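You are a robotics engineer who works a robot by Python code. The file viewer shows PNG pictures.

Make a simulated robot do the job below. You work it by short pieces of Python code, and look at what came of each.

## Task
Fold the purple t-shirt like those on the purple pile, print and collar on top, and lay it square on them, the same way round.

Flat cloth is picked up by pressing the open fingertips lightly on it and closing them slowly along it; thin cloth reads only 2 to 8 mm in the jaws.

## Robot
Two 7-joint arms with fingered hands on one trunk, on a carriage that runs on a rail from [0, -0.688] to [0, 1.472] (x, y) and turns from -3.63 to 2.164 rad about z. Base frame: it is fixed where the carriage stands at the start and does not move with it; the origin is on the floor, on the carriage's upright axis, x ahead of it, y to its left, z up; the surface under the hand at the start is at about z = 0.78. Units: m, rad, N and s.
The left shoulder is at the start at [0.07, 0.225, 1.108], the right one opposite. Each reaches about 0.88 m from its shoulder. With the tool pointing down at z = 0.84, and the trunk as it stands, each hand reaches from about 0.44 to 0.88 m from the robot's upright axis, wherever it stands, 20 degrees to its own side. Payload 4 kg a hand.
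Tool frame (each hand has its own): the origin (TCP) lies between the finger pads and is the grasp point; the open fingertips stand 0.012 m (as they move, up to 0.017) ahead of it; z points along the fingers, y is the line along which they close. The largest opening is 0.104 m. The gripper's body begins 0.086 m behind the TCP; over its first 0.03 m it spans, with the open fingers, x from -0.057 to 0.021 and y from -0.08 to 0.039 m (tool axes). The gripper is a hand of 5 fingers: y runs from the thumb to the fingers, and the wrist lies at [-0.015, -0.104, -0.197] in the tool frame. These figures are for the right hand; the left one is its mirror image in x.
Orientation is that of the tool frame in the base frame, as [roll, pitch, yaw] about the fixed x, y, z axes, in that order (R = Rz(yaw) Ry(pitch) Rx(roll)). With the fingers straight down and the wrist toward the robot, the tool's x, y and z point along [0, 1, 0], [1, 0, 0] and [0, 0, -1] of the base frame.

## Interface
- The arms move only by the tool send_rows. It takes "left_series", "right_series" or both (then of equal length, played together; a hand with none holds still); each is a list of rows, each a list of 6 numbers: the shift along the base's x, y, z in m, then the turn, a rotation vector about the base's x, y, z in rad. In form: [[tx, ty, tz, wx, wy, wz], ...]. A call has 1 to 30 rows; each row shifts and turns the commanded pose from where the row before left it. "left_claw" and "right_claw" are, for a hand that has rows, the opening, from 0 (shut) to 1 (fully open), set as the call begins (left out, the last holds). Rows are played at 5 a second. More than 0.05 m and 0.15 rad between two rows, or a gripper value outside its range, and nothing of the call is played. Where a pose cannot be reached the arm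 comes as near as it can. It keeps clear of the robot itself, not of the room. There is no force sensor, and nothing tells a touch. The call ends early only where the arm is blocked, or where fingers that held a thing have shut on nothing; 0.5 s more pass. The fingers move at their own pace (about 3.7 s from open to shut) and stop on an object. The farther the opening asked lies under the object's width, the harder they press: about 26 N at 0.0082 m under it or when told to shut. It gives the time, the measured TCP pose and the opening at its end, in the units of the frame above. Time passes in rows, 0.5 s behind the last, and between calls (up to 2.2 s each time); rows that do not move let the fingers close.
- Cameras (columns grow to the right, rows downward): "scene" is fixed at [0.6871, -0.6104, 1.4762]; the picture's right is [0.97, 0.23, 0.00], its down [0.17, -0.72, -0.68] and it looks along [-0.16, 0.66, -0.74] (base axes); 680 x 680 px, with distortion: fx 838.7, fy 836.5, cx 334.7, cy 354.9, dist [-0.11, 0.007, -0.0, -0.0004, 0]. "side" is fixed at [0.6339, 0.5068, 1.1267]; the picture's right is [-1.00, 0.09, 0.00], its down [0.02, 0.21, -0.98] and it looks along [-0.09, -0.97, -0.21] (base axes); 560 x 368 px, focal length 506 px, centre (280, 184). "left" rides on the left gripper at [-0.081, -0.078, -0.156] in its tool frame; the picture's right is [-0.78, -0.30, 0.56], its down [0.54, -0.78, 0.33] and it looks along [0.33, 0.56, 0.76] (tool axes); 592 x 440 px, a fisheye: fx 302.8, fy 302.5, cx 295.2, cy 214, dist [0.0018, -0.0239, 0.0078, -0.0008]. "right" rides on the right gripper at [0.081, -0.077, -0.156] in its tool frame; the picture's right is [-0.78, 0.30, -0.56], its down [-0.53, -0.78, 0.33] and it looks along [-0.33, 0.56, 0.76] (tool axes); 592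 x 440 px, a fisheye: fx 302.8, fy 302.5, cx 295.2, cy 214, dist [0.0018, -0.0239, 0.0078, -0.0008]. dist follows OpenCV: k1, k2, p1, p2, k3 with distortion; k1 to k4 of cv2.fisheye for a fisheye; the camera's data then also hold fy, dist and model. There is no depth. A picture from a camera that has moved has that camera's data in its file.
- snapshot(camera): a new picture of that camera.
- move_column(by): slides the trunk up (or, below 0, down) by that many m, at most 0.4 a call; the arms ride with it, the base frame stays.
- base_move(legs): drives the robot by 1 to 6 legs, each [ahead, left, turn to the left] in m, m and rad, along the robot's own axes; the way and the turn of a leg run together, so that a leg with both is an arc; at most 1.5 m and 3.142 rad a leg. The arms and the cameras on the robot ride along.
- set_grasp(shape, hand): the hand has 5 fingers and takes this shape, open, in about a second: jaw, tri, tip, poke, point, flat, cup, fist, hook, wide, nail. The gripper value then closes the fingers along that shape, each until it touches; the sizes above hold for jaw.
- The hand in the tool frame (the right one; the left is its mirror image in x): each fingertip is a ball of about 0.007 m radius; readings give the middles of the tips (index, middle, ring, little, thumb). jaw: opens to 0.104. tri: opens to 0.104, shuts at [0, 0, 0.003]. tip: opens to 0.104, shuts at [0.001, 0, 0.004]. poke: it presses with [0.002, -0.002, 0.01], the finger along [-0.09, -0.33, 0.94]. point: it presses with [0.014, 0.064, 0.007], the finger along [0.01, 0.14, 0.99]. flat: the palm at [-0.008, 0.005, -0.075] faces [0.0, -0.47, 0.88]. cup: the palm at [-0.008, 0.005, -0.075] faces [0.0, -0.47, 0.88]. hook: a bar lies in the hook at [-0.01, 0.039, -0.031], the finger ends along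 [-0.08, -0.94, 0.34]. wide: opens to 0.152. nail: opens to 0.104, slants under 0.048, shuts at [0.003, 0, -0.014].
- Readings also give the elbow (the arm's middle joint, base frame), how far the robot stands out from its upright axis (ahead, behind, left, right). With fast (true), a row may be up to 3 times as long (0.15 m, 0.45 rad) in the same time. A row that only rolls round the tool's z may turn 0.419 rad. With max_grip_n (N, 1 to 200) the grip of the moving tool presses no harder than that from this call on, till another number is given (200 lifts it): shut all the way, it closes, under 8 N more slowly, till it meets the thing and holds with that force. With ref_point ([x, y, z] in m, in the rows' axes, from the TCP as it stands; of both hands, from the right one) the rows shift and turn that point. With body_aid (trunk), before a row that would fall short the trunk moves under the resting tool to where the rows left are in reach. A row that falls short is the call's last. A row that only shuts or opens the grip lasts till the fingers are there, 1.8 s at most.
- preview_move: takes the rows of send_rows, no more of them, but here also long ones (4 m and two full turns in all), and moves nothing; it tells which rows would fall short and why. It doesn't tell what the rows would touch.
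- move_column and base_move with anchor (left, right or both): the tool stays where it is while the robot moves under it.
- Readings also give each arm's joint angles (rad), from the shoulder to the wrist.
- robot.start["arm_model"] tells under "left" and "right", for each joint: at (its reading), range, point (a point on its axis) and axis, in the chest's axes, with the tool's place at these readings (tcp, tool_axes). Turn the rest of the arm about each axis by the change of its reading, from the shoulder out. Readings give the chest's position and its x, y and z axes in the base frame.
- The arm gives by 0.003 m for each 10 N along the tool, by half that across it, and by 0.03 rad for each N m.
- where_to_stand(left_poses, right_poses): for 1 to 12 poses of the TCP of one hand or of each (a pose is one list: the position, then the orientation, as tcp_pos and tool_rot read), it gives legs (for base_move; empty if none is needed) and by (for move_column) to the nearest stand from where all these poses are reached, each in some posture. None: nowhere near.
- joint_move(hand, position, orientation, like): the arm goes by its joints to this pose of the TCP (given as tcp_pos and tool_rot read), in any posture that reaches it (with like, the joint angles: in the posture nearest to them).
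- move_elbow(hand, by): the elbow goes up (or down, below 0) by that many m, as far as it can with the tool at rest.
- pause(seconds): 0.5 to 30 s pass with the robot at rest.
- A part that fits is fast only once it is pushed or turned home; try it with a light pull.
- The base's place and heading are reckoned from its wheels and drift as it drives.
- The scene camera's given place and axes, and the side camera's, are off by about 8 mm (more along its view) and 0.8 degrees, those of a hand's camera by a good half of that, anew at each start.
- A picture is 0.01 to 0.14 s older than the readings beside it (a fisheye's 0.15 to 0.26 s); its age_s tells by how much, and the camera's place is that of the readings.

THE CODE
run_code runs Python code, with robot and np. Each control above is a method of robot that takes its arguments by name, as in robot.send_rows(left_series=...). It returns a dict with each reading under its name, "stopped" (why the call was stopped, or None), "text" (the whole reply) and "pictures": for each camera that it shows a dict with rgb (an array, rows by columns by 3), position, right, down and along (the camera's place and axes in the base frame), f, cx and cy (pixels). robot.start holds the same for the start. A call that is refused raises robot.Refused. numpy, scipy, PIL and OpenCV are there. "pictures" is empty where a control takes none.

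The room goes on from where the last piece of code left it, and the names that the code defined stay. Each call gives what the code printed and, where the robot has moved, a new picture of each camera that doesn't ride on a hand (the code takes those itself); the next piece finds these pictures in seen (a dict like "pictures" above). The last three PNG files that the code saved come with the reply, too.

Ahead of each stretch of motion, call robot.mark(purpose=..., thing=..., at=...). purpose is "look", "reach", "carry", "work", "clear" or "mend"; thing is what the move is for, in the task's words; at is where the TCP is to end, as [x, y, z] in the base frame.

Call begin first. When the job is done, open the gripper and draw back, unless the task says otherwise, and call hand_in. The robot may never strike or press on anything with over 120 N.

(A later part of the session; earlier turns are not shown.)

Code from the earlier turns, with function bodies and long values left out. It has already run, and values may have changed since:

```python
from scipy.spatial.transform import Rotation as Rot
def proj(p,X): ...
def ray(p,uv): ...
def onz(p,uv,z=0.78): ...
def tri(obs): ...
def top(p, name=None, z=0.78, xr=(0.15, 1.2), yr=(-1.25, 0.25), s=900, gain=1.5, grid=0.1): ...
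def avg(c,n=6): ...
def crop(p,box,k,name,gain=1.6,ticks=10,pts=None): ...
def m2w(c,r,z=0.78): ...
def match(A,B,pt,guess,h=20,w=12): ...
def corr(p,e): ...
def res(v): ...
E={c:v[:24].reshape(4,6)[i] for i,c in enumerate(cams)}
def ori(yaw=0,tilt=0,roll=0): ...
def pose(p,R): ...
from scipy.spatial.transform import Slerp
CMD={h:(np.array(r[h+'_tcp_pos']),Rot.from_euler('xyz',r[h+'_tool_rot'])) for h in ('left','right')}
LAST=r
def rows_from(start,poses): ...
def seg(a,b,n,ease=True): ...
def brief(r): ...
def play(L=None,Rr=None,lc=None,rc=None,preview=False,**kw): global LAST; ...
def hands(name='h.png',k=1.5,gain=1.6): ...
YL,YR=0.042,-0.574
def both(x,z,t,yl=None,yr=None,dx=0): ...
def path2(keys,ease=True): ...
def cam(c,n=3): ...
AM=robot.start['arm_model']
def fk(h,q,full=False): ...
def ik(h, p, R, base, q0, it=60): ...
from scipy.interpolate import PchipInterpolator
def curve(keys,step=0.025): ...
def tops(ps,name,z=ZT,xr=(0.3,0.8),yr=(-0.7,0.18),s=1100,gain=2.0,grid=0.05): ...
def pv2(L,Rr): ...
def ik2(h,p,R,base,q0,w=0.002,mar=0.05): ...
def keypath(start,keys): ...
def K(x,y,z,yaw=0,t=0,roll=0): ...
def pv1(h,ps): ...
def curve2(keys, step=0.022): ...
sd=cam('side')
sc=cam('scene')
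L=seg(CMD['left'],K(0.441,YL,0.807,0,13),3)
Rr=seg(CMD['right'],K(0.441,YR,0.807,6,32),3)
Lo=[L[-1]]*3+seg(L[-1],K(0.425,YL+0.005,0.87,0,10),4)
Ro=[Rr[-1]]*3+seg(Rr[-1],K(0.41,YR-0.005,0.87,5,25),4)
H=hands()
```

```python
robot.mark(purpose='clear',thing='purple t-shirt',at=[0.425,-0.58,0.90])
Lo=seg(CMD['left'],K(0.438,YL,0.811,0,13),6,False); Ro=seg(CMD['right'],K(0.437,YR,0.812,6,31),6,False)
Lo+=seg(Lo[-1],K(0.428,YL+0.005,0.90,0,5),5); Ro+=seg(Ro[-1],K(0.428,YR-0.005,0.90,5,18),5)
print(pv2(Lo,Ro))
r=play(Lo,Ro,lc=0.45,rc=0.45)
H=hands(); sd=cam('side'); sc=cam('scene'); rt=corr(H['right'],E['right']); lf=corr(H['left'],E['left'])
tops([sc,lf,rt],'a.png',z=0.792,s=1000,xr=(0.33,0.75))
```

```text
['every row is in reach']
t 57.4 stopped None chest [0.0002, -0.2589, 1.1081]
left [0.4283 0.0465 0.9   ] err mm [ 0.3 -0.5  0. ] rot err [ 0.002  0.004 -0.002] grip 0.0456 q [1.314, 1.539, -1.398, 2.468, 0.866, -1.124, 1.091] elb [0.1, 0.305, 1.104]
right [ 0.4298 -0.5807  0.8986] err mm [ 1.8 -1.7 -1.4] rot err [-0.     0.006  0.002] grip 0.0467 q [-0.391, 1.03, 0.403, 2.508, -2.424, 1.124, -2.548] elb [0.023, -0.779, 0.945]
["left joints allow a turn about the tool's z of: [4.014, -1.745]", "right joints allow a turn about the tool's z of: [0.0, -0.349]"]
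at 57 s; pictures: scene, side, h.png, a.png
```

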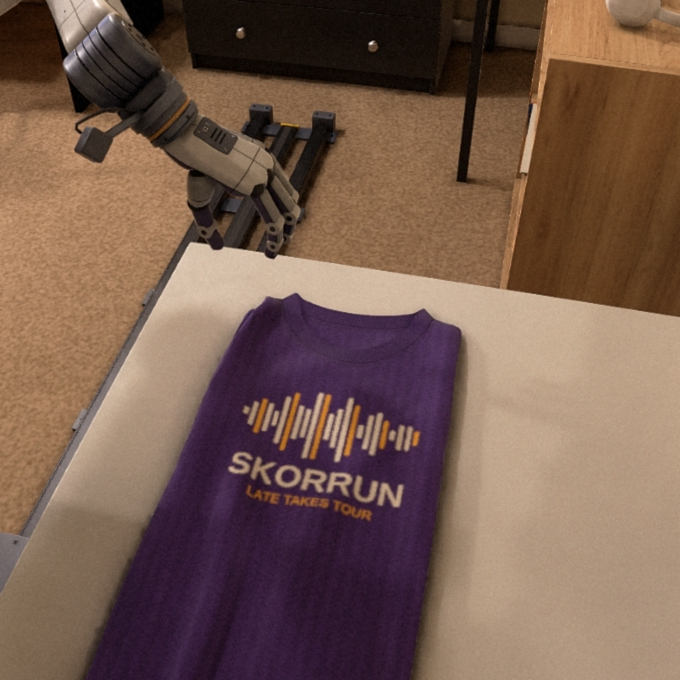

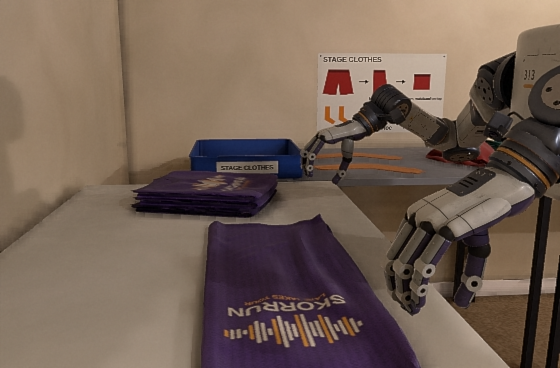

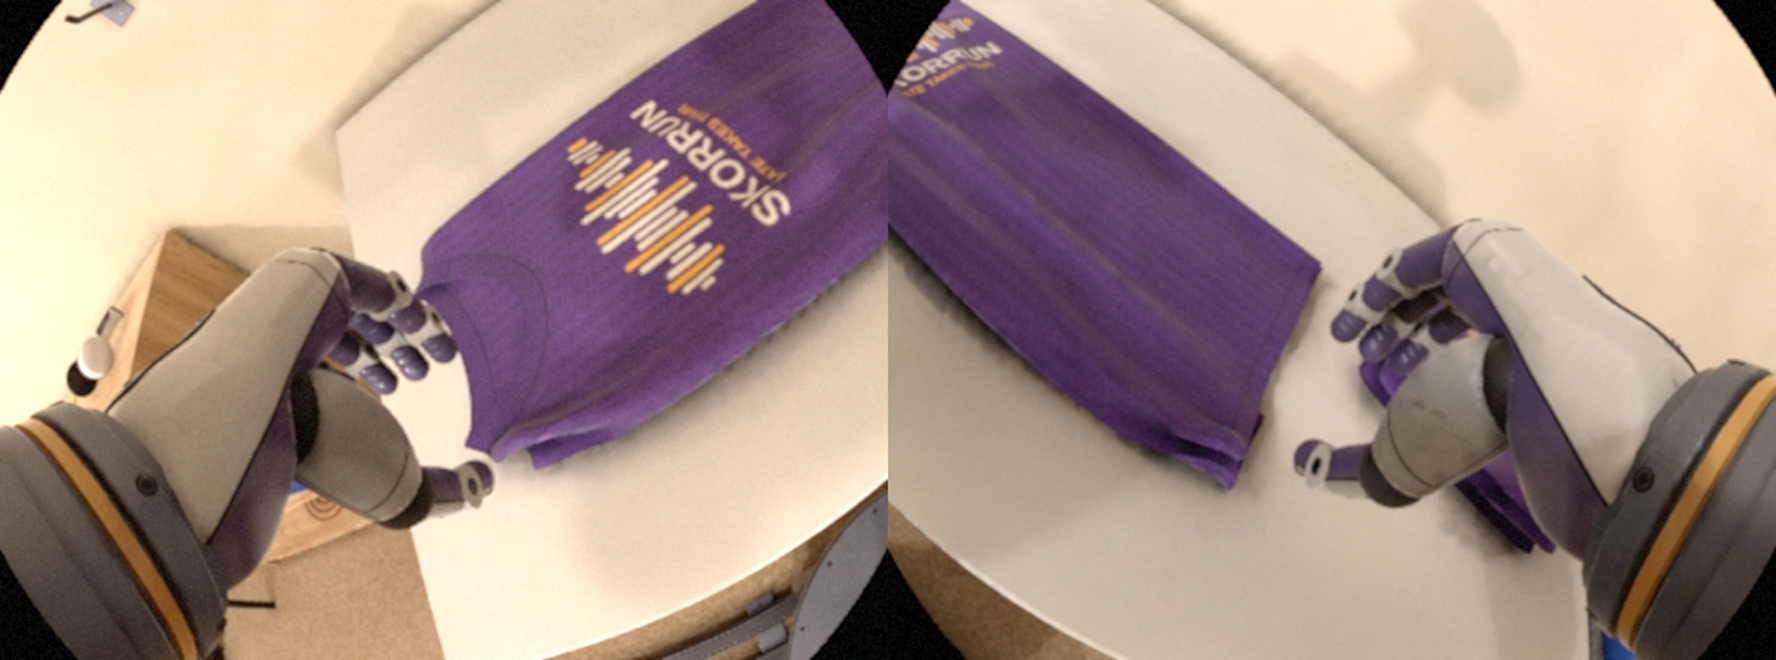

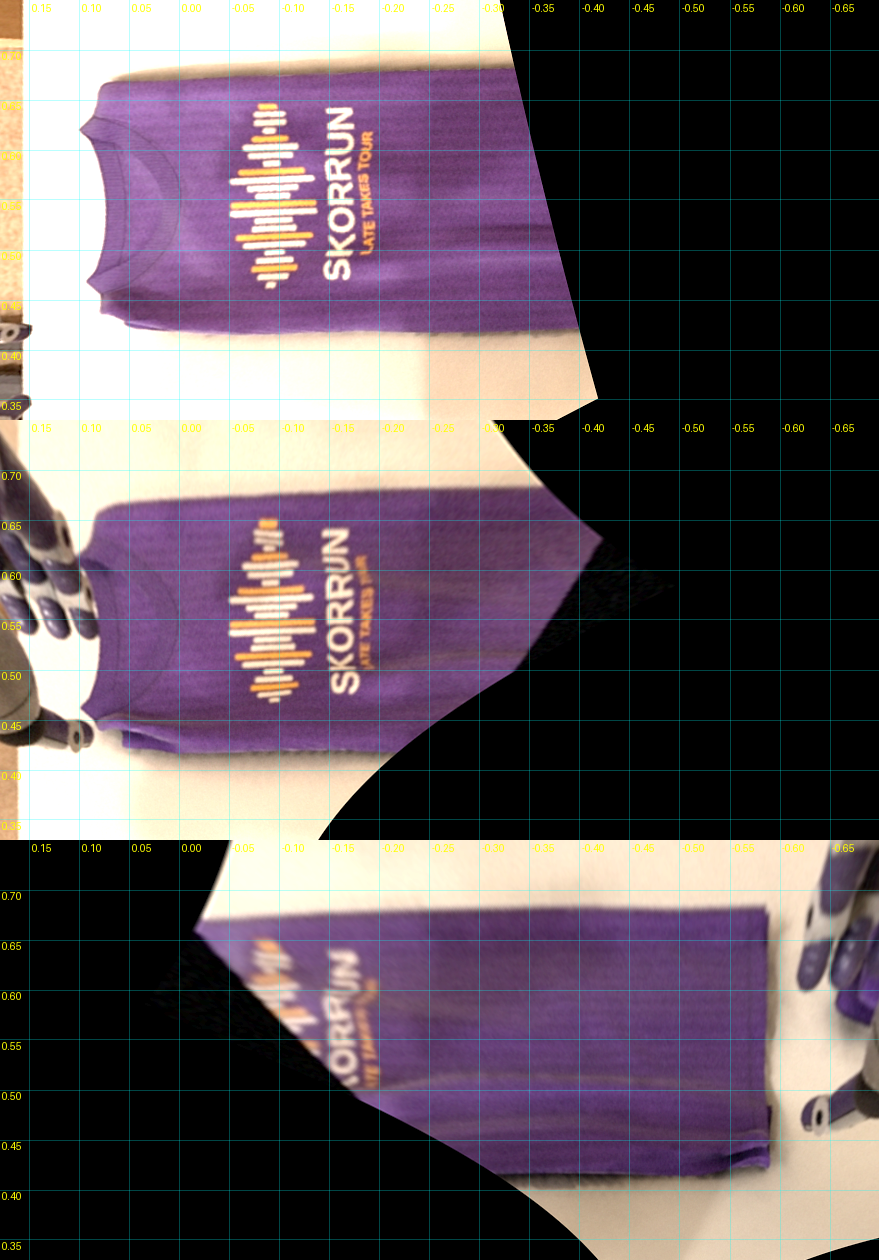

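```python
YM=-0.255
ql=np.array(r['left_joint angles']); qr=np.array(r['right_joint angles'])
def margin(h,q):
    rg=np.array(AM[h]['range']); return np.min(np.minimum(q-rg[:,0],rg[:,1]-q))
qLs=[1.5,0.2,-1.8,1.4,1.,-1.7,2.2]; qRs=[1.2,0.4,-1.1,0.8,1.4,-1.,-0.5]
# roll>0 : wrist toward the hand's right
print((ori(90,0,8).as_matrix()@[0.015,-0.104,-0.197]))
for by in (-0.688,-0.6,-0.52,-0.45):
  for hd in (25,35,45,55):
    s=f'{by} {hd}:'
    for z,t in ((0.80,0),(1.0,15),(1.18,30)):
        b=(by,hd,1.108)
        q,e,el,wr=ik2('left',(0.442,YM,z),ori(84,t,-6),b,qLs,mar=0.15); s+=f' L{e:.3f} q2={q[1]:.2f}'
        q,e,el,wr=ik2('right',(0.658,YM,z),ori(90,t,3),b,qRs,mar=0.15); s+=f' R{e:.3f} q4={q[3]:.2f} |'
    print(s)
```

```text
[ 0.01256308 -0.104       0.19717041]
-0.688 25: L0.000 q2=0.62 R0.053 q4=0.18 | L0.000 q2=0.53 R0.025 q4=0.18 | L0.000 q2=0.36 R0.025 q4=0.18 |
-0.688 35: L0.000 q2=0.37 R0.024 q4=0.18 | L0.000 q2=0.32 R0.000 q4=0.37 | L0.000 q2=0.19 R0.000 q4=0.31 |
-0.688 45: L0.000 q2=0.12 R0.000 q4=0.39 | L0.000 q2=0.09 R0.000 q4=0.85 | L0.000 q2=0.01 R0.000 q4=0.82 |
-0.688 55: L0.000 q2=-0.13 R0.000 q4=0.84 | L0.000 q2=-0.14 R0.000 q4=1.11 | L0.000 q2=-0.20 R0.000 q4=1.07 |
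-0.6 25: L0.000 q2=0.45 R0.012 q4=0.18 | L0.000 q2=0.30 R0.000 q4=0.59 | L0.000 q2=0.14 R0.000 q4=0.51 |
-0.6 35: L0.000 q2=0.22 R0.000 q4=0.65 | L0.000 q2=0.11 R0.000 q4=0.97 | L0.000 q2=-0.01 R0.000 q4=0.91 |
-0.6 45: L0.000 q2=-0.01 R0.000 q4=0.99 | L0.000 q2=-0.08 R0.000 q4=1.21 | L0.000 q2=-0.17 R0.000 q4=1.15 |
-0.6 55: L0.000 q2=-0.24 R0.000 q4=1.21 | L0.005 q2=-0.25 R0.000 q4=1.39 | L0.017 q2=-0.25 R0.000 q4=1.32 |
-0.52 25: L0.000 q2=0.26 R0.000 q4=0.71 | L0.000 q2=0.08 R0.000 q4=0.98 | L0.000 q2=-0.07 R0.000 q4=0.90 |
-0.52 35: L0.000 q2=0.05 R0.000 q4=1.04 | L0.000 q2=-0.09 R0.000 q4=1.23 | L0.000 q2=-0.20 R0.000 q4=1.15 |
-0.52 45: L0.000 q2=-0.16 R0.000 q4=1.26 | L0.003 q2=-0.25 R0.000 q4=1.42 | L0.017 q2=-0.25 R0.000 q4=1.33 |
-0.52 55: L0.020 q2=-0.25 R0.000 q4=1.42 | L0.040 q2=-0.25 R0.000 q4=1.56 | L0.049 q2=-0.25 R0.000 q4=1.46 |
-0.45 25: L0.000 q2=0.06 R0.000 q4=1.00 | L0.000 q2=-0.11 R0.000 q4=1.18 | L0.000 q2=-0.25 R0.000 q4=1.08 |
-0.45 35: L0.000 q2=-0.13 R0.000 q4=1.24 | L0.004 q2=-0.25 R0.000 q4=1.38 | L0.022 q2=-0.25 R0.000 q4=1.28 |
-0.45 45: L0.012 q2=-0.25 R0.000 q4=1.42 | L0.037 q2=-0.25 R0.000 q4=1.54 | L0.048 q2=-0.25 R0.000 q4=1.43 |
-0.45 55: L0.050 q2=-0.25 R0.000 q4=1.55 | L0.075 q2=-0.25 R0.000 q4=1.66 | L0.079 q2=-0.25 R0.000 q4=1.54 |
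at 57 s; pictures: none, as the robot has not moved
```

```python
Lp=[pose((0.442,YM,z),ori(84,t,-6)) for z,t in ((0.80,0),(1.18,30))]; Rp=[pose((0.658,YM,z),ori(90,t,3)) for z,t in ((0.80,0),(1.18,30))]
print(robot.where_to_stand(left_poses=Lp,right_poses=Rp)['text'])
b=(-0.57,35,1.108); B=Rot.from_euler('z',35,degrees=True).as_matrix(); o=np.array([0,-0.57,1.108])
qT,e,el,wr=ik2('right',(0.658,YM-0.02,0.92),ori(90,0,3),b,qRs,mar=0.15); print(np.round(qT,2),e,el)
hp=np.array([[0,0,0.012],[0,-0.068,0],[0,0.06,0],[-0.05,0.06,-0.03],[0.1,-0.09,-0.156],[-0.015,-0.104,-0.197]])
for t in np.linspace(0,1,11):
    q=qr*(1-t)+qT*t; p,R=fk('right',q); W=(B@(p[:,None]+R@hp.T)).T+o
    print(round(t,1),np.round(B@p+o,3),'lowest',np.round(W[:,2].min(),3))
```

```text
legs: [[0.0001, -0.2248, 0.0], [0.0, 0.0, 0.524]]
by: 0.0
[ 1.35  0.44 -1.05  1.    1.52 -1.26 -0.51] 5.684663002893448e-06 [ 0.51453395 -0.64383675  1.04958676]
0.0 [ 0.537 -0.587  0.898] lowest 0.877
0.1 [ 0.512 -0.507  0.921] lowest 0.906
0.2 [ 0.516 -0.454  0.991] lowest 0.949
0.3 [ 0.564 -0.435  1.068] lowest 0.995
0.4 [ 0.648 -0.436  1.109] lowest 0.996
0.5 [ 0.74  -0.431  1.097] lowest 0.986
0.6 [ 0.807 -0.405  1.041] lowest 0.921
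0.7 [ 0.827 -0.363  0.969] lowest 0.897
0.8 [ 0.797 -0.319  0.912] lowest 0.905
0.9 [ 0.733 -0.288  0.893] lowest 0.882
1.0 [ 0.658 -0.275  0.92 ] lowest 0.908
at 57 s; pictures: scene, side
```

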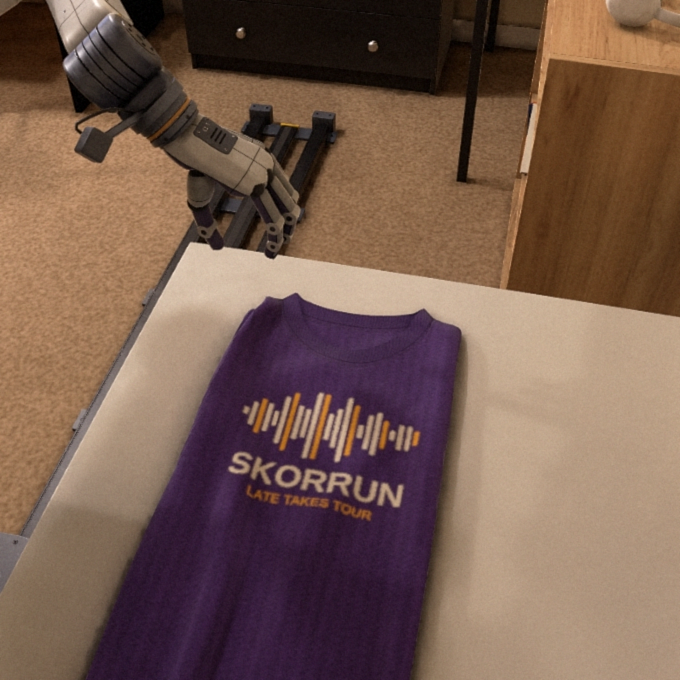

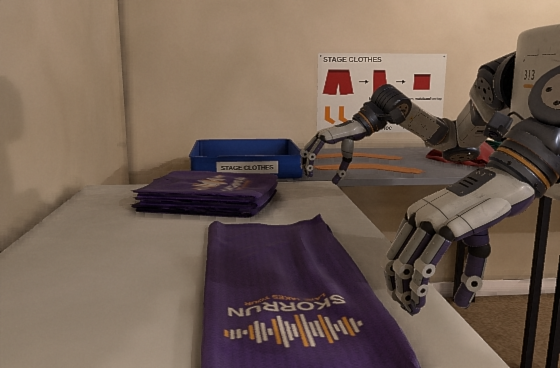

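```python
def leg(dy,dth,h0):
    th=np.radians(dth); k=np.sinc(th/2/np.pi); v=Rot.from_euler('z',-(np.radians(h0)+th/2)).apply([0,dy,0])/k
    return [float(v[0]),float(v[1]),float(th)]
def sync(r):
    global LAST; LAST=r
    for h in ('left','right'): CMD[h]=(np.array(r[h+'_tcp_pos']),Rot.from_euler('xyz',r[h+'_tool_rot']))
robot.mark(purpose='reach',thing='purple t-shirt',at=[0.53,-0.58,0.90])
r=robot.base_move(legs=[leg(-0.29,33,0)]); print(r['text']); sync(r)
```

```text
clock: 59.8
left_tcp_pos: [0.1949, -0.063, 0.9002]
left_tool_rot: [3.056, -0.002, 2.142]
left_grip_width: 0.0456
left_shape: jaw
left_fingertips: [[-0.0064, 0.0298, 0.0037], [0.0106, 0.0309, 0.0037], [0.0279, 0.0318, 0.0018], [0.0416, 0.0334, -0.0131], [0.0003, -0.0312, 0.0034]]
left_joint angles: [1.314, 1.539, -1.398, 2.468, 0.864, -1.124, 1.091]
left_elbow: [-0.221, -0.022, 1.104]
right_tcp_pos: [0.535, -0.5898, 0.8989]
right_tool_rot: [2.831, -0.002, 2.231]
right_grip_width: 0.0467
right_shape: jaw
right_fingertips: [[0.0067, 0.0293, 0.0038], [-0.0114, 0.0311, 0.0042], [-0.027, 0.031, 0.0003], [-0.0431, 0.0329, -0.0133], [0.0001, -0.0312, 0.0027]]
right_joint angles: [-0.391, 1.03, 0.405, 2.51, -2.423, 1.124, -2.548]
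right_elbow: [0.3, -0.977, 0.945]
trunk travel left (down, up): [-0.603, 0.337]
robot x, y, heading: [0.0004, -0.5536, 0.569]
stands out: [1.32, 0.3, 1.96, 0.6]
chest position: [-0.0003, -0.5515, 1.1081]
chest axes: [[0.8413, 0.5406, 0.0004], [-0.5406, 0.8413, 0.0003], [-0.0002, -0.0005, 1.0]]
at 60 s; pictures: scene, side
```

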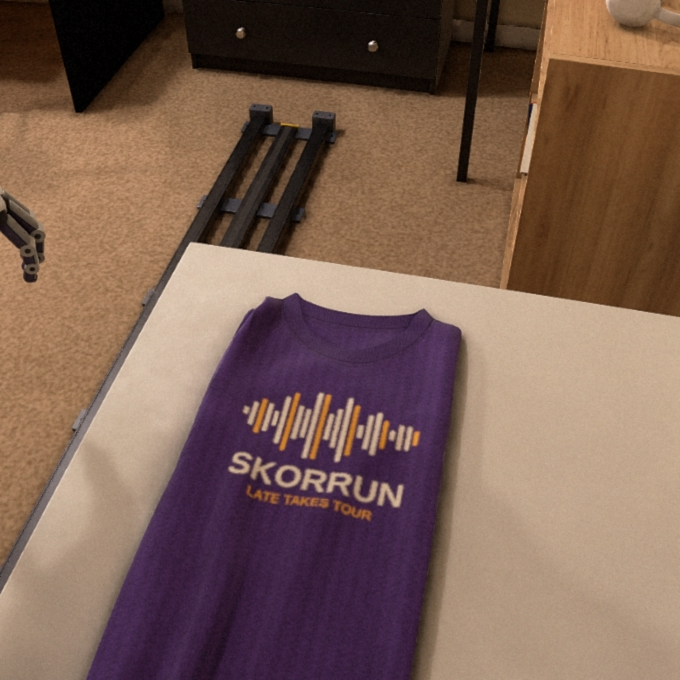

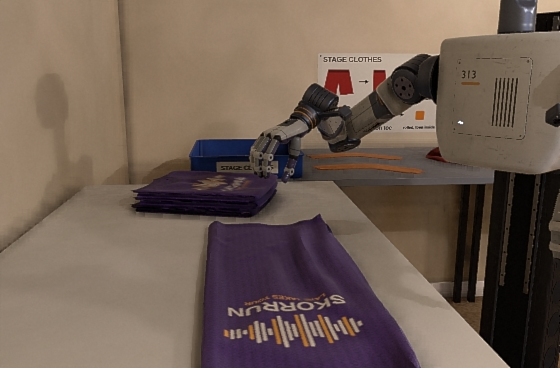

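```python
def base_of(r):
    ax=np.array(r['chest axes']); return (r['chest position'][1],np.degrees(np.arctan2(ax[0,1],ax[0,0])),r['chest position'][2])
b=base_of(r); B=Rot.from_euler('z',b[1],degrees=True).as_matrix(); o=np.array([0,b[0],b[2]])
tg=K(0.657,YM-0.005,0.90,90,0,3)
qT,e,el,wr=ik2('right',tg[0],tg[1],b,qRs,mar=0.15); print(np.round(qT,2),e,el)
qr=np.array(r['right_joint angles']); low=[]
for t in np.linspace(0,1,21):
    q=qr*(1-t)+qT*t; p,R=fk('right',q); W=(B@(p[:,None]+R@hp.T)).T+o; low.append(W[:,2].min())
print(np.round(low,3))
robot.mark(purpose='reach',thing='purple t-shirt',at=[float(a) for a in tg[0]])
r=robot.joint_move(hand='right',position=[float(a) for a in tg[0]],orientation=[float(a) for a in tg[1].as_euler('xyz')],like=[float(a) for a in qT]); print(r['text']); sync(r)
```

```text
[ 1.33  0.39 -1.06  0.95  1.51 -1.23 -0.54] 4.9263705871802944e-06 [ 0.50582629 -0.62661502  1.04189362]
[0.878 0.882 0.904 0.93  0.944 0.964 0.987 0.991 0.986 0.983 0.972 0.935
 0.905 0.886 0.88  0.886 0.885 0.867 0.862 0.869 0.888]
clock: 65.7
left_tcp_pos: [0.1949, -0.0628, 0.9001]
left_tool_rot: [3.056, -0.002, 2.142]
left_grip_width: 0.0456
left_shape: jaw
left_fingertips: [[-0.0064, 0.0298, 0.0037], [0.0106, 0.0309, 0.0037], [0.0279, 0.0318, 0.0018], [0.0416, 0.0334, -0.0131], [0.0003, -0.0312, 0.0034]]
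left_joint angles: [1.314, 1.539, -1.396, 2.468, 0.866, -1.124, 1.091]
left_elbow: [-0.221, -0.023, 1.104]
right_tcp_pos: [0.6565, -0.2607, 0.9002]
right_tool_rot: [-3.14, -0.056, 3.142]
right_grip_width: 0.0467
right_shape: jaw
right_fingertips: [[0.0067, 0.0293, 0.0038], [-0.0114, 0.0311, 0.0042], [-0.027, 0.031, 0.0003], [-0.0431, 0.0329, -0.0133], [0.0001, -0.0312, 0.0027]]
right_joint angles: [1.311, 0.374, -1.004, 0.949, 1.466, -1.264, -0.546]
right_elbow: [0.504, -0.624, 1.035]
trunk travel left (down, up): [-0.603, 0.337]
robot x, y, heading: [0.0004, -0.5539, 0.569]
stands out: [1.32, 0.3, 1.96, 0.41]
chest position: [-0.0001, -0.5513, 1.108]
chest axes: [[0.8411, 0.5408, 0.0], [-0.5408, 0.8411, 0.0], [0.0, 0.0, 1.0]]
at 66 s; pictures: scene, side
```

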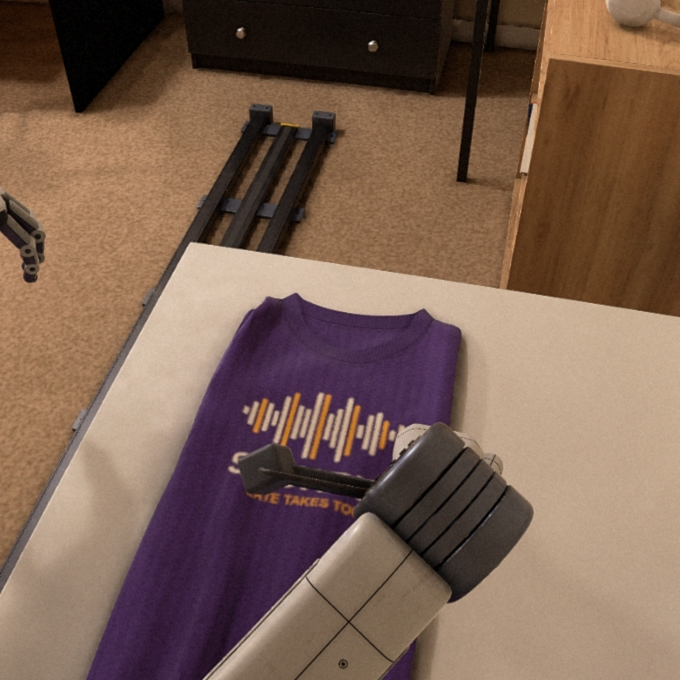

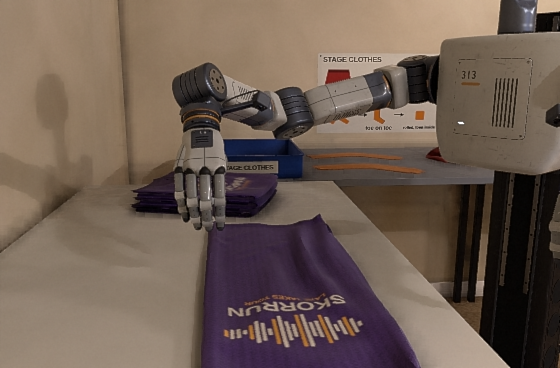

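```python
rt=cam('right'); sc=cam('scene')
tops([rt,sc],'a.png',z=0.792,s=1200,xr=(0.28,0.75),yr=(-0.45,0.2))
gl=K(0.444,YM,0.83,85,0,-7); gr=K(0.657,YM,0.83,90,0,3)
mid=K(0.36,-0.20,0.90,65,2,-4)
from scipy.interpolate import CubicSpline
def spline(keys,n,ease=True):
    P=np.array([k[0] for k in keys]); Rs=Rot.concatenate([k[1] for k in keys])
    d=np.linalg.norm(np.diff(P,axis=0),axis=1)+0.15*np.array([(keys[i+1][1]*keys[i][1].inv()).magnitude() for i in range(len(keys)-1)])
    s=np.r_[0,np.cumsum(d)]; s/=s[-1]; f=PchipInterpolator(s,P); sl=Slerp(s,Rs)
    t=np.arange(1,n+1)/n
    if ease: t=0.6*t+0.4*(3*t*t-2*t**3)
    return [(f(u),sl(min(u,1))) for u in t]
L=spline([CMD['left'],mid,gl],11); Rr=[CMD['right']]*5+seg(CMD['right'],gr,6)
L2=seg(gl,K(0.444,YM,0.80,85,0,-7),1)+seg(K(0.444,YM,0.80,85,0,-7),K(0.444,YM,1.19,85,30,-7),10)
R2=seg(gr,K(0.657,YM,0.80,90,0,3),1)+seg(K(0.657,YM,0.80,90,0,3),K(0.657,YM,1.19,90,30,3),10)
print(pv2(L+L2,Rr+R2))
```

```text
['every row is in reach']
at 66 s; pictures: scene, side, a.png
```

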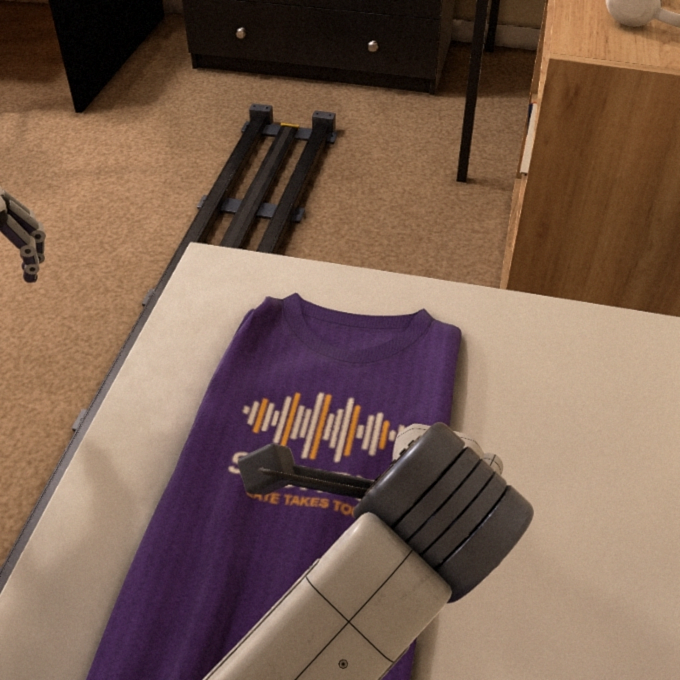

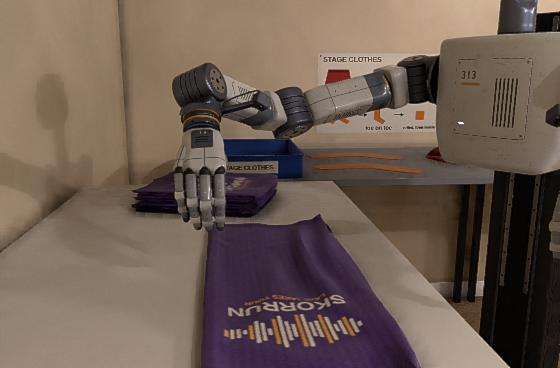

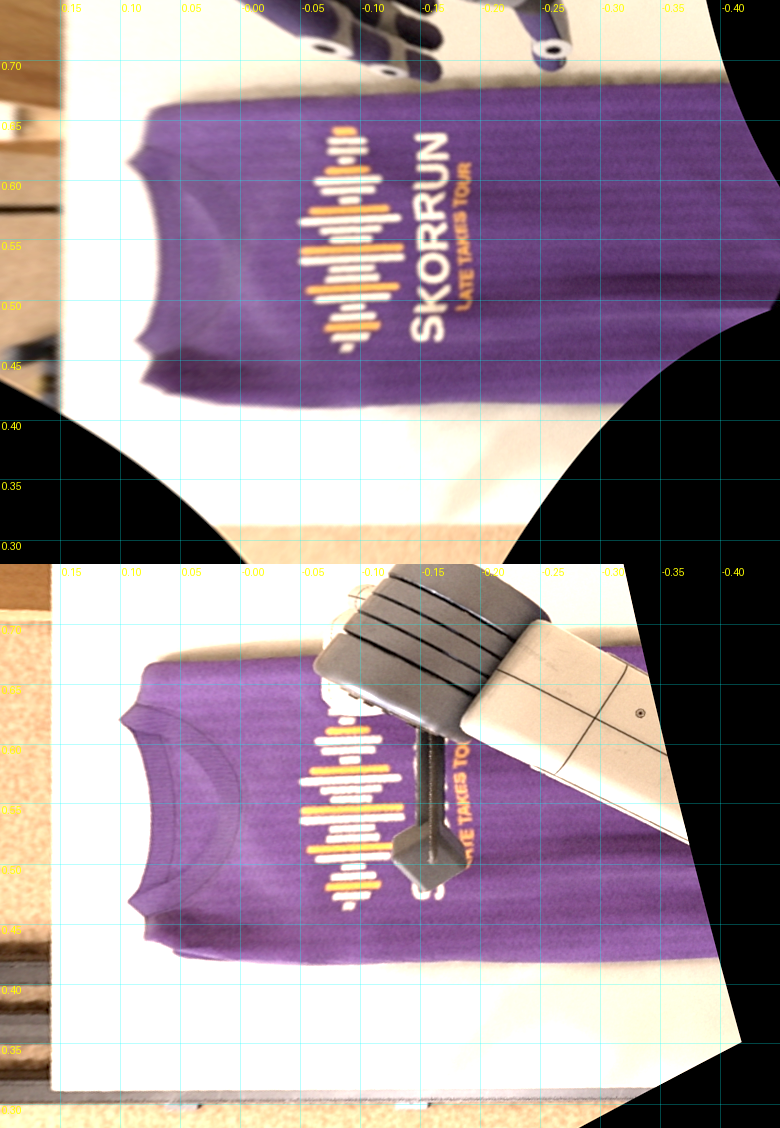

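```python
XL,XR=0.441,0.651
gl=K(XL,YM,0.825,86,0.8,-5); gr=K(XR,YM,0.825,90,0.8,3)
L=spline([CMD['left'],K(0.36,-0.20,0.90,65,2,-4),gl],11); Rr=[CMD['right']]*5+seg(CMD['right'],gr,6)
L+=seg(gl,K(XL,YM,0.795,86,0.8,-5),4); Rr+=seg(gr,K(XR,YM,0.795,90,0.8,3),4)
print(pv2(L,Rr))
robot.mark(purpose='reach',thing='purple t-shirt',at=[XR,YM,0.795])
r=play(L,Rr,lc=0.72,rc=0.72); print(r['left_fingertips'],r['right_fingertips'])
H=hands()
```

```text
['every row is in reach']
t 69.1 stopped None chest [-0.0006, -0.5517, 1.1045]
left [ 0.4404 -0.2552  0.7962] err mm [-0.6 -0.2  1.2] rot err [-0.003  0.001 -0.002] grip 0.0752 q [1.508, 0.133, -1.841, 1.641, 1.021, -1.773, 2.501] elb [0.208, -0.119, 1.078]
right [ 0.6513 -0.2546  0.7961] err mm [0.3 0.4 1.1] rot err [ 0.004 -0.001 -0.   ] grip 0.0737 q [1.159, 0.342, -1.014, 0.892, 1.443, -1.101, -0.651] elb [0.488, -0.622, 0.984]
["left joints allow a turn about the tool's z of: [2.094, -0.698]", "right joints allow a turn about the tool's z of: [2.269, -0.349]"]
[[-0.0059, 0.0444, 0.0039], [0.0116, 0.0447, 0.0037], [0.0282, 0.0453, 0.0012], [0.0431, 0.0465, -0.0133], [0.0009, -0.0459, 0.0036]] [[0.0059, 0.0438, 0.0043], [-0.0109, 0.0434, 0.0039], [-0.0267, 0.0447, -0.0005], [-0.0417, 0.0465, -0.014], [0.0001, -0.0465, 0.003]]
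at 69 s; pictures: scene, side, h.png
```

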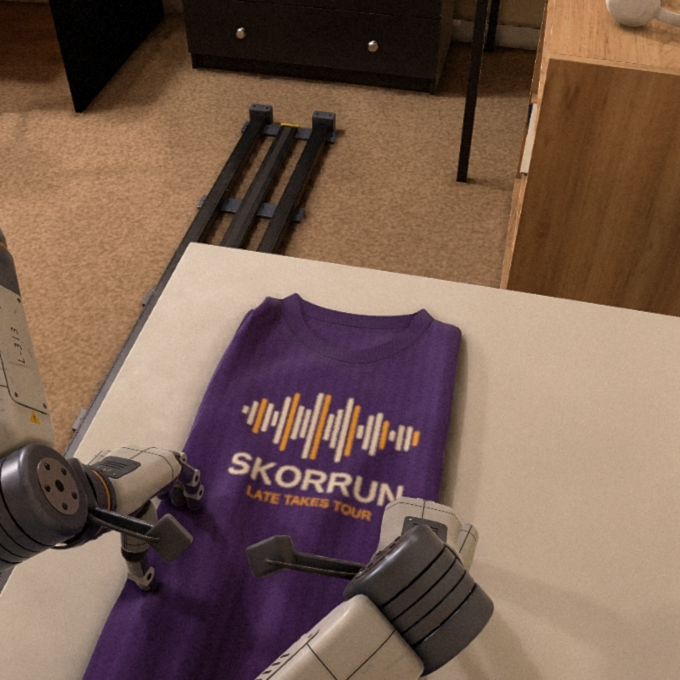

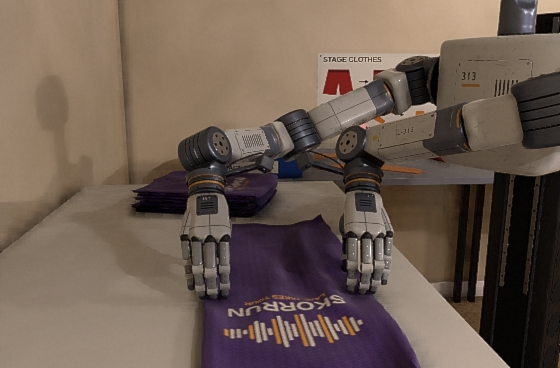

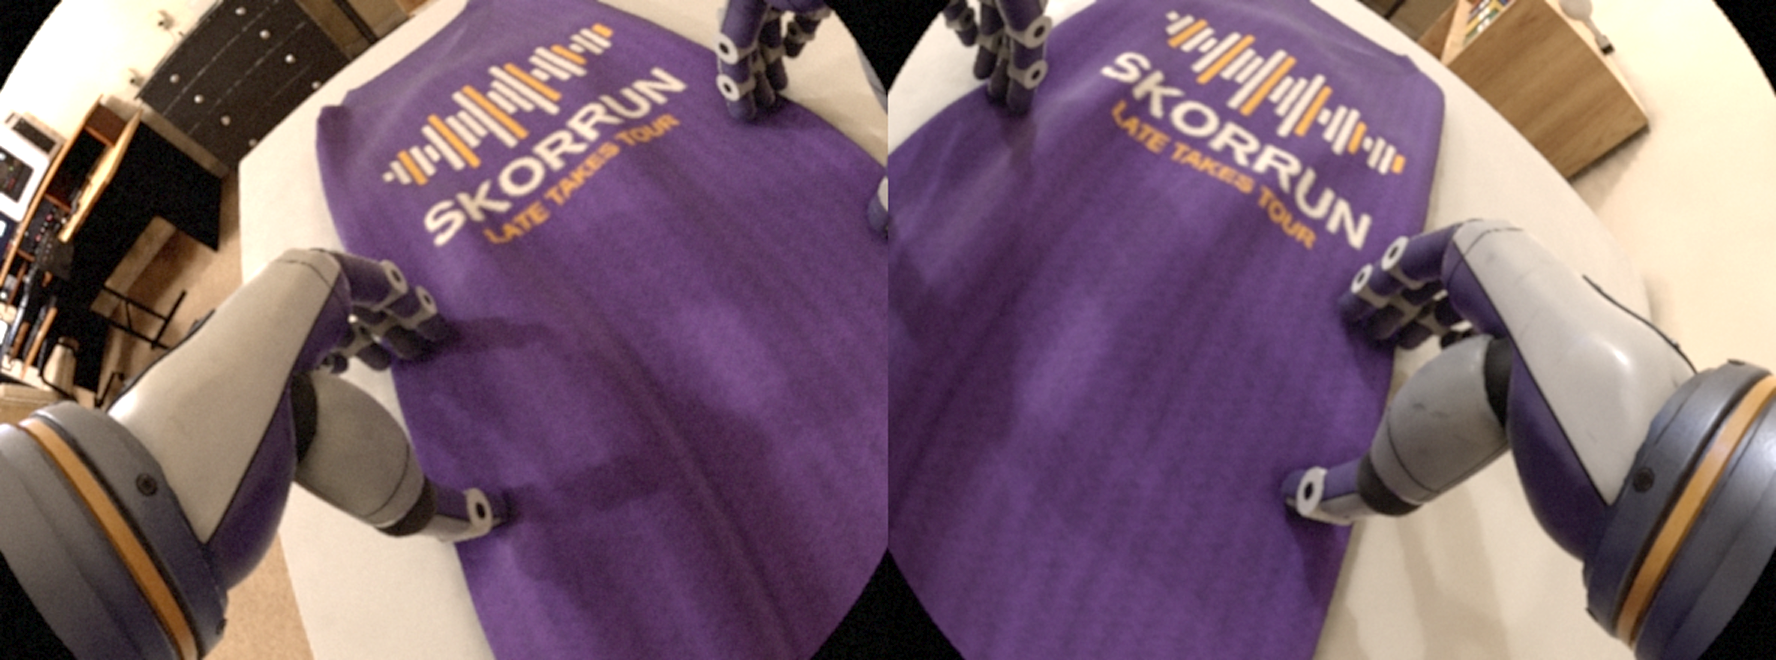

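```python
robot.mark(purpose='work',thing='purple t-shirt',at=[XR,YM,0.794])
L=seg(CMD['left'],K(XL,YM,0.7935,86,0.8,-5),2); Rr=seg(CMD['right'],K(XR,YM,0.7935,90,0.8,3),2)
L+=[L[-1]]*3; Rr+=[Rr[-1]]*3
r=play(L,Rr,lc=0.3,rc=0.3); print(r['left_fingertips'],r['right_fingertips'])
H=hands(); sd=cam('side'); crop(sd,(170,220,410,340),5,'b.png',gain=2.6,ticks=20)
```

```text
t 71.5 stopped None chest [-0.0011, -0.5516, 1.1044]
left [ 0.4403 -0.2548  0.7954] err mm [-0.7  0.2  1.9] rot err [ 0.002  0.    -0.   ] grip 0.0201 q [1.506, 0.131, -1.843, 1.639, 1.018, -1.773, 2.503] elb [0.208, -0.12, 1.077]
right [ 0.6508 -0.254   0.7953] err mm [-0.2  1.   1.8] rot err [ 0.004 -0.001 -0.   ] grip 0.0163 q [1.159, 0.34, -1.014, 0.888, 1.443, -1.1, -0.653] elb [0.488, -0.621, 0.984]
["left joints allow a turn about the tool's z of: [2.094, -0.698]", "right joints allow a turn about the tool's z of: [2.269, -0.349]"]
[[-0.0064, 0.0138, 0.0031], [0.0107, 0.0162, 0.0027], [0.0281, 0.0109, -0.001], [0.0428, 0.0131, -0.0114], [0.0, -0.0178, 0.0027]] [[0.0054, 0.0126, 0.0037], [-0.0109, 0.0145, 0.0038], [-0.0271, 0.0093, 0.0001], [-0.0434, 0.0116, -0.0115], [0.0, -0.0154, 0.0022]]
at 72 s; pictures: scene, side, h.png, b.png
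```

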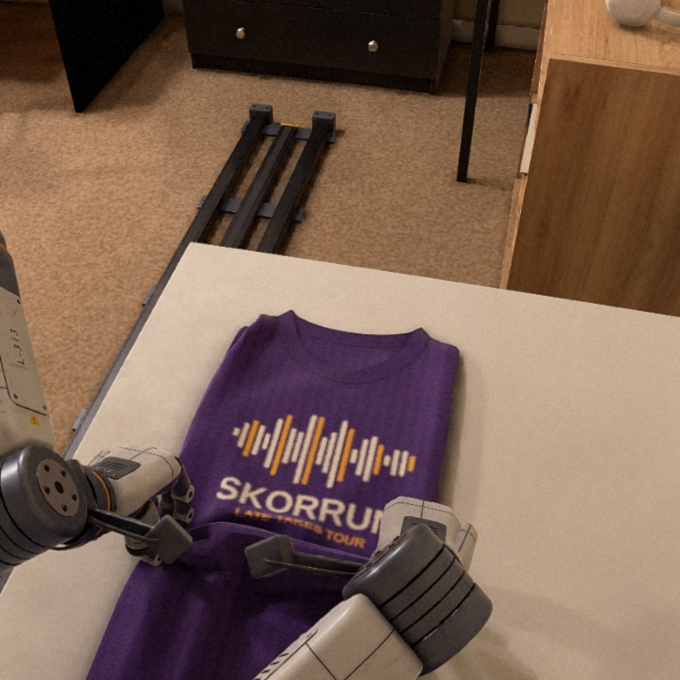

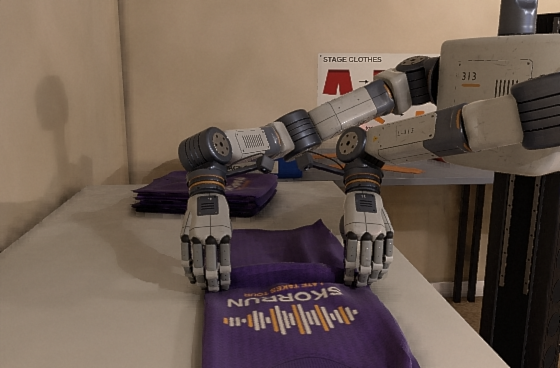

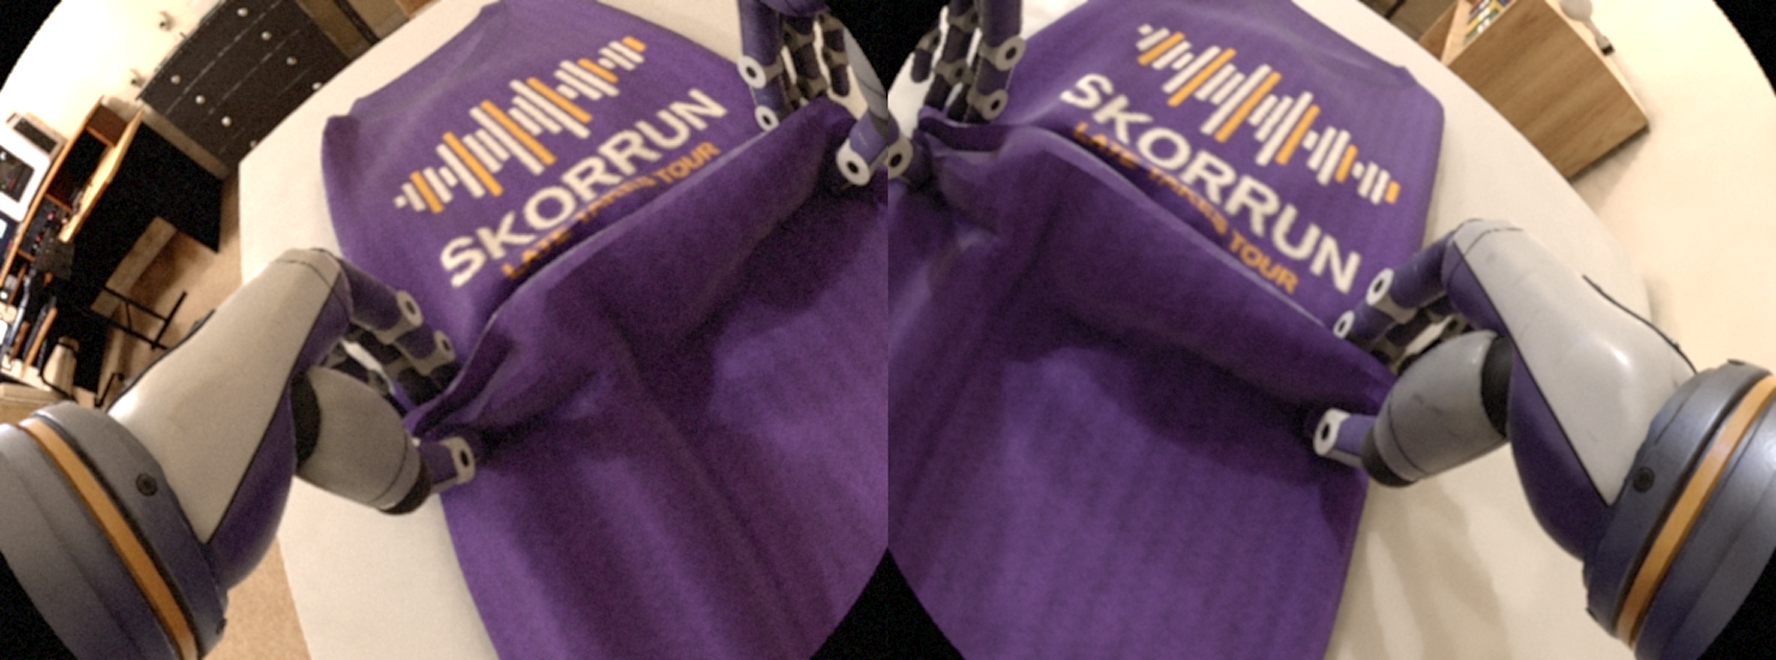

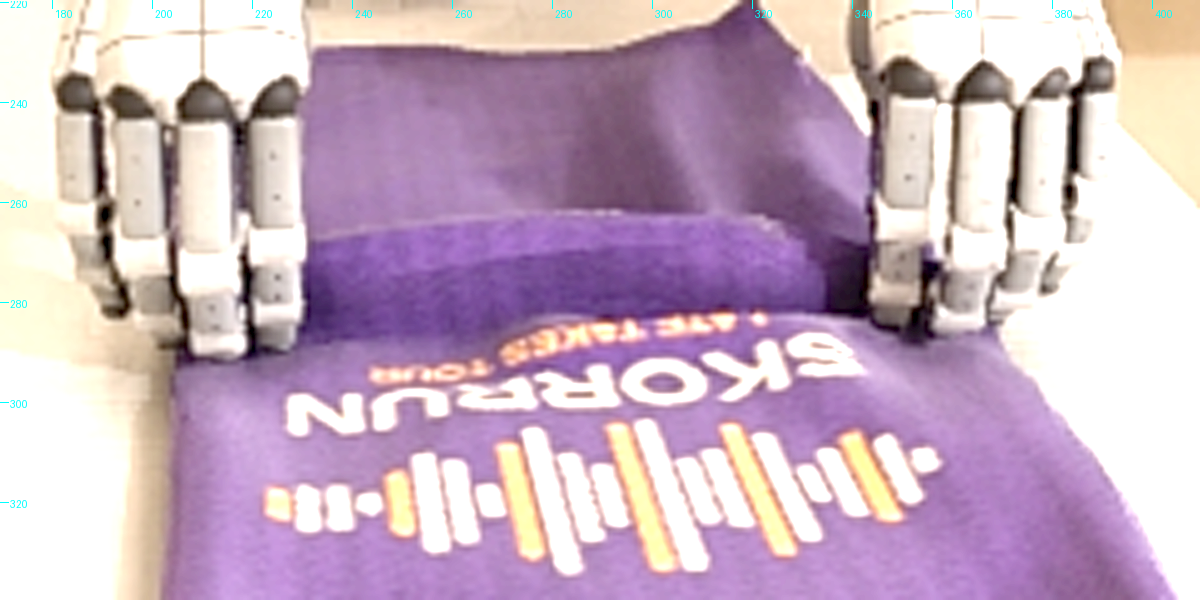

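```python
r=play([CMD['left']]*4,[CMD['right']]*4,lc=0,rc=0); print(r['left_fingertips'],r['right_fingertips'])
if min(r['left_grip_width'],r['right_grip_width'])>0.003:
    robot.mark(purpose='work',thing='purple t-shirt',at=[XR,YM,0.90])
    L=seg(CMD['left'],K(XL-0.001,YM,0.90,86,6,-5),7); Rr=seg(CMD['right'],K(XR+0.001,YM,0.90,90,6,3),7)
    r=play(L,Rr); print(r['left_fingertips'],r['right_fingertips'])
H=hands(); sd=cam('side'); crop(sd,(170,160,420,368),4,'b.png',gain=2.6,ticks=20)
```

```text
t 73.1 stopped None chest [-0.0013, -0.5517, 1.1044]
left [ 0.4402 -0.2551  0.7958] err mm [-0.8 -0.1  2.3] rot err [ 0.002  0.    -0.   ] grip 0.0049 q [1.506, 0.131, -1.841, 1.639, 1.018, -1.775, 2.503] elb [0.208, -0.12, 1.077]
right [ 0.6508 -0.2539  0.796 ] err mm [-0.2  1.1  2.5] rot err [ 0.006 -0.001 -0.   ] grip 0.0027 q [1.159, 0.34, -1.014, 0.89, 1.443, -1.1, -0.653] elb [0.488, -0.621, 0.984]
["left joints allow a turn about the tool's z of: [2.094, -0.698]", "right joints allow a turn about the tool's z of: [2.269, -0.349]"]
[[-0.0115, 0.0089, 0.0036], [0.0108, 0.01, 0.004], [0.0283, 0.005, 0.0013], [0.042, 0.006, -0.0124], [-0.0017, -0.0098, 0.0028]] [[0.0083, 0.0073, 0.0036], [-0.0112, 0.0105, 0.0046], [-0.0285, 0.0034, 0.0008], [-0.0441, 0.0045, -0.0122], [0.0012, -0.0102, 0.002]]
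at 73 s; pictures: scene, side, h.png, b.png
```

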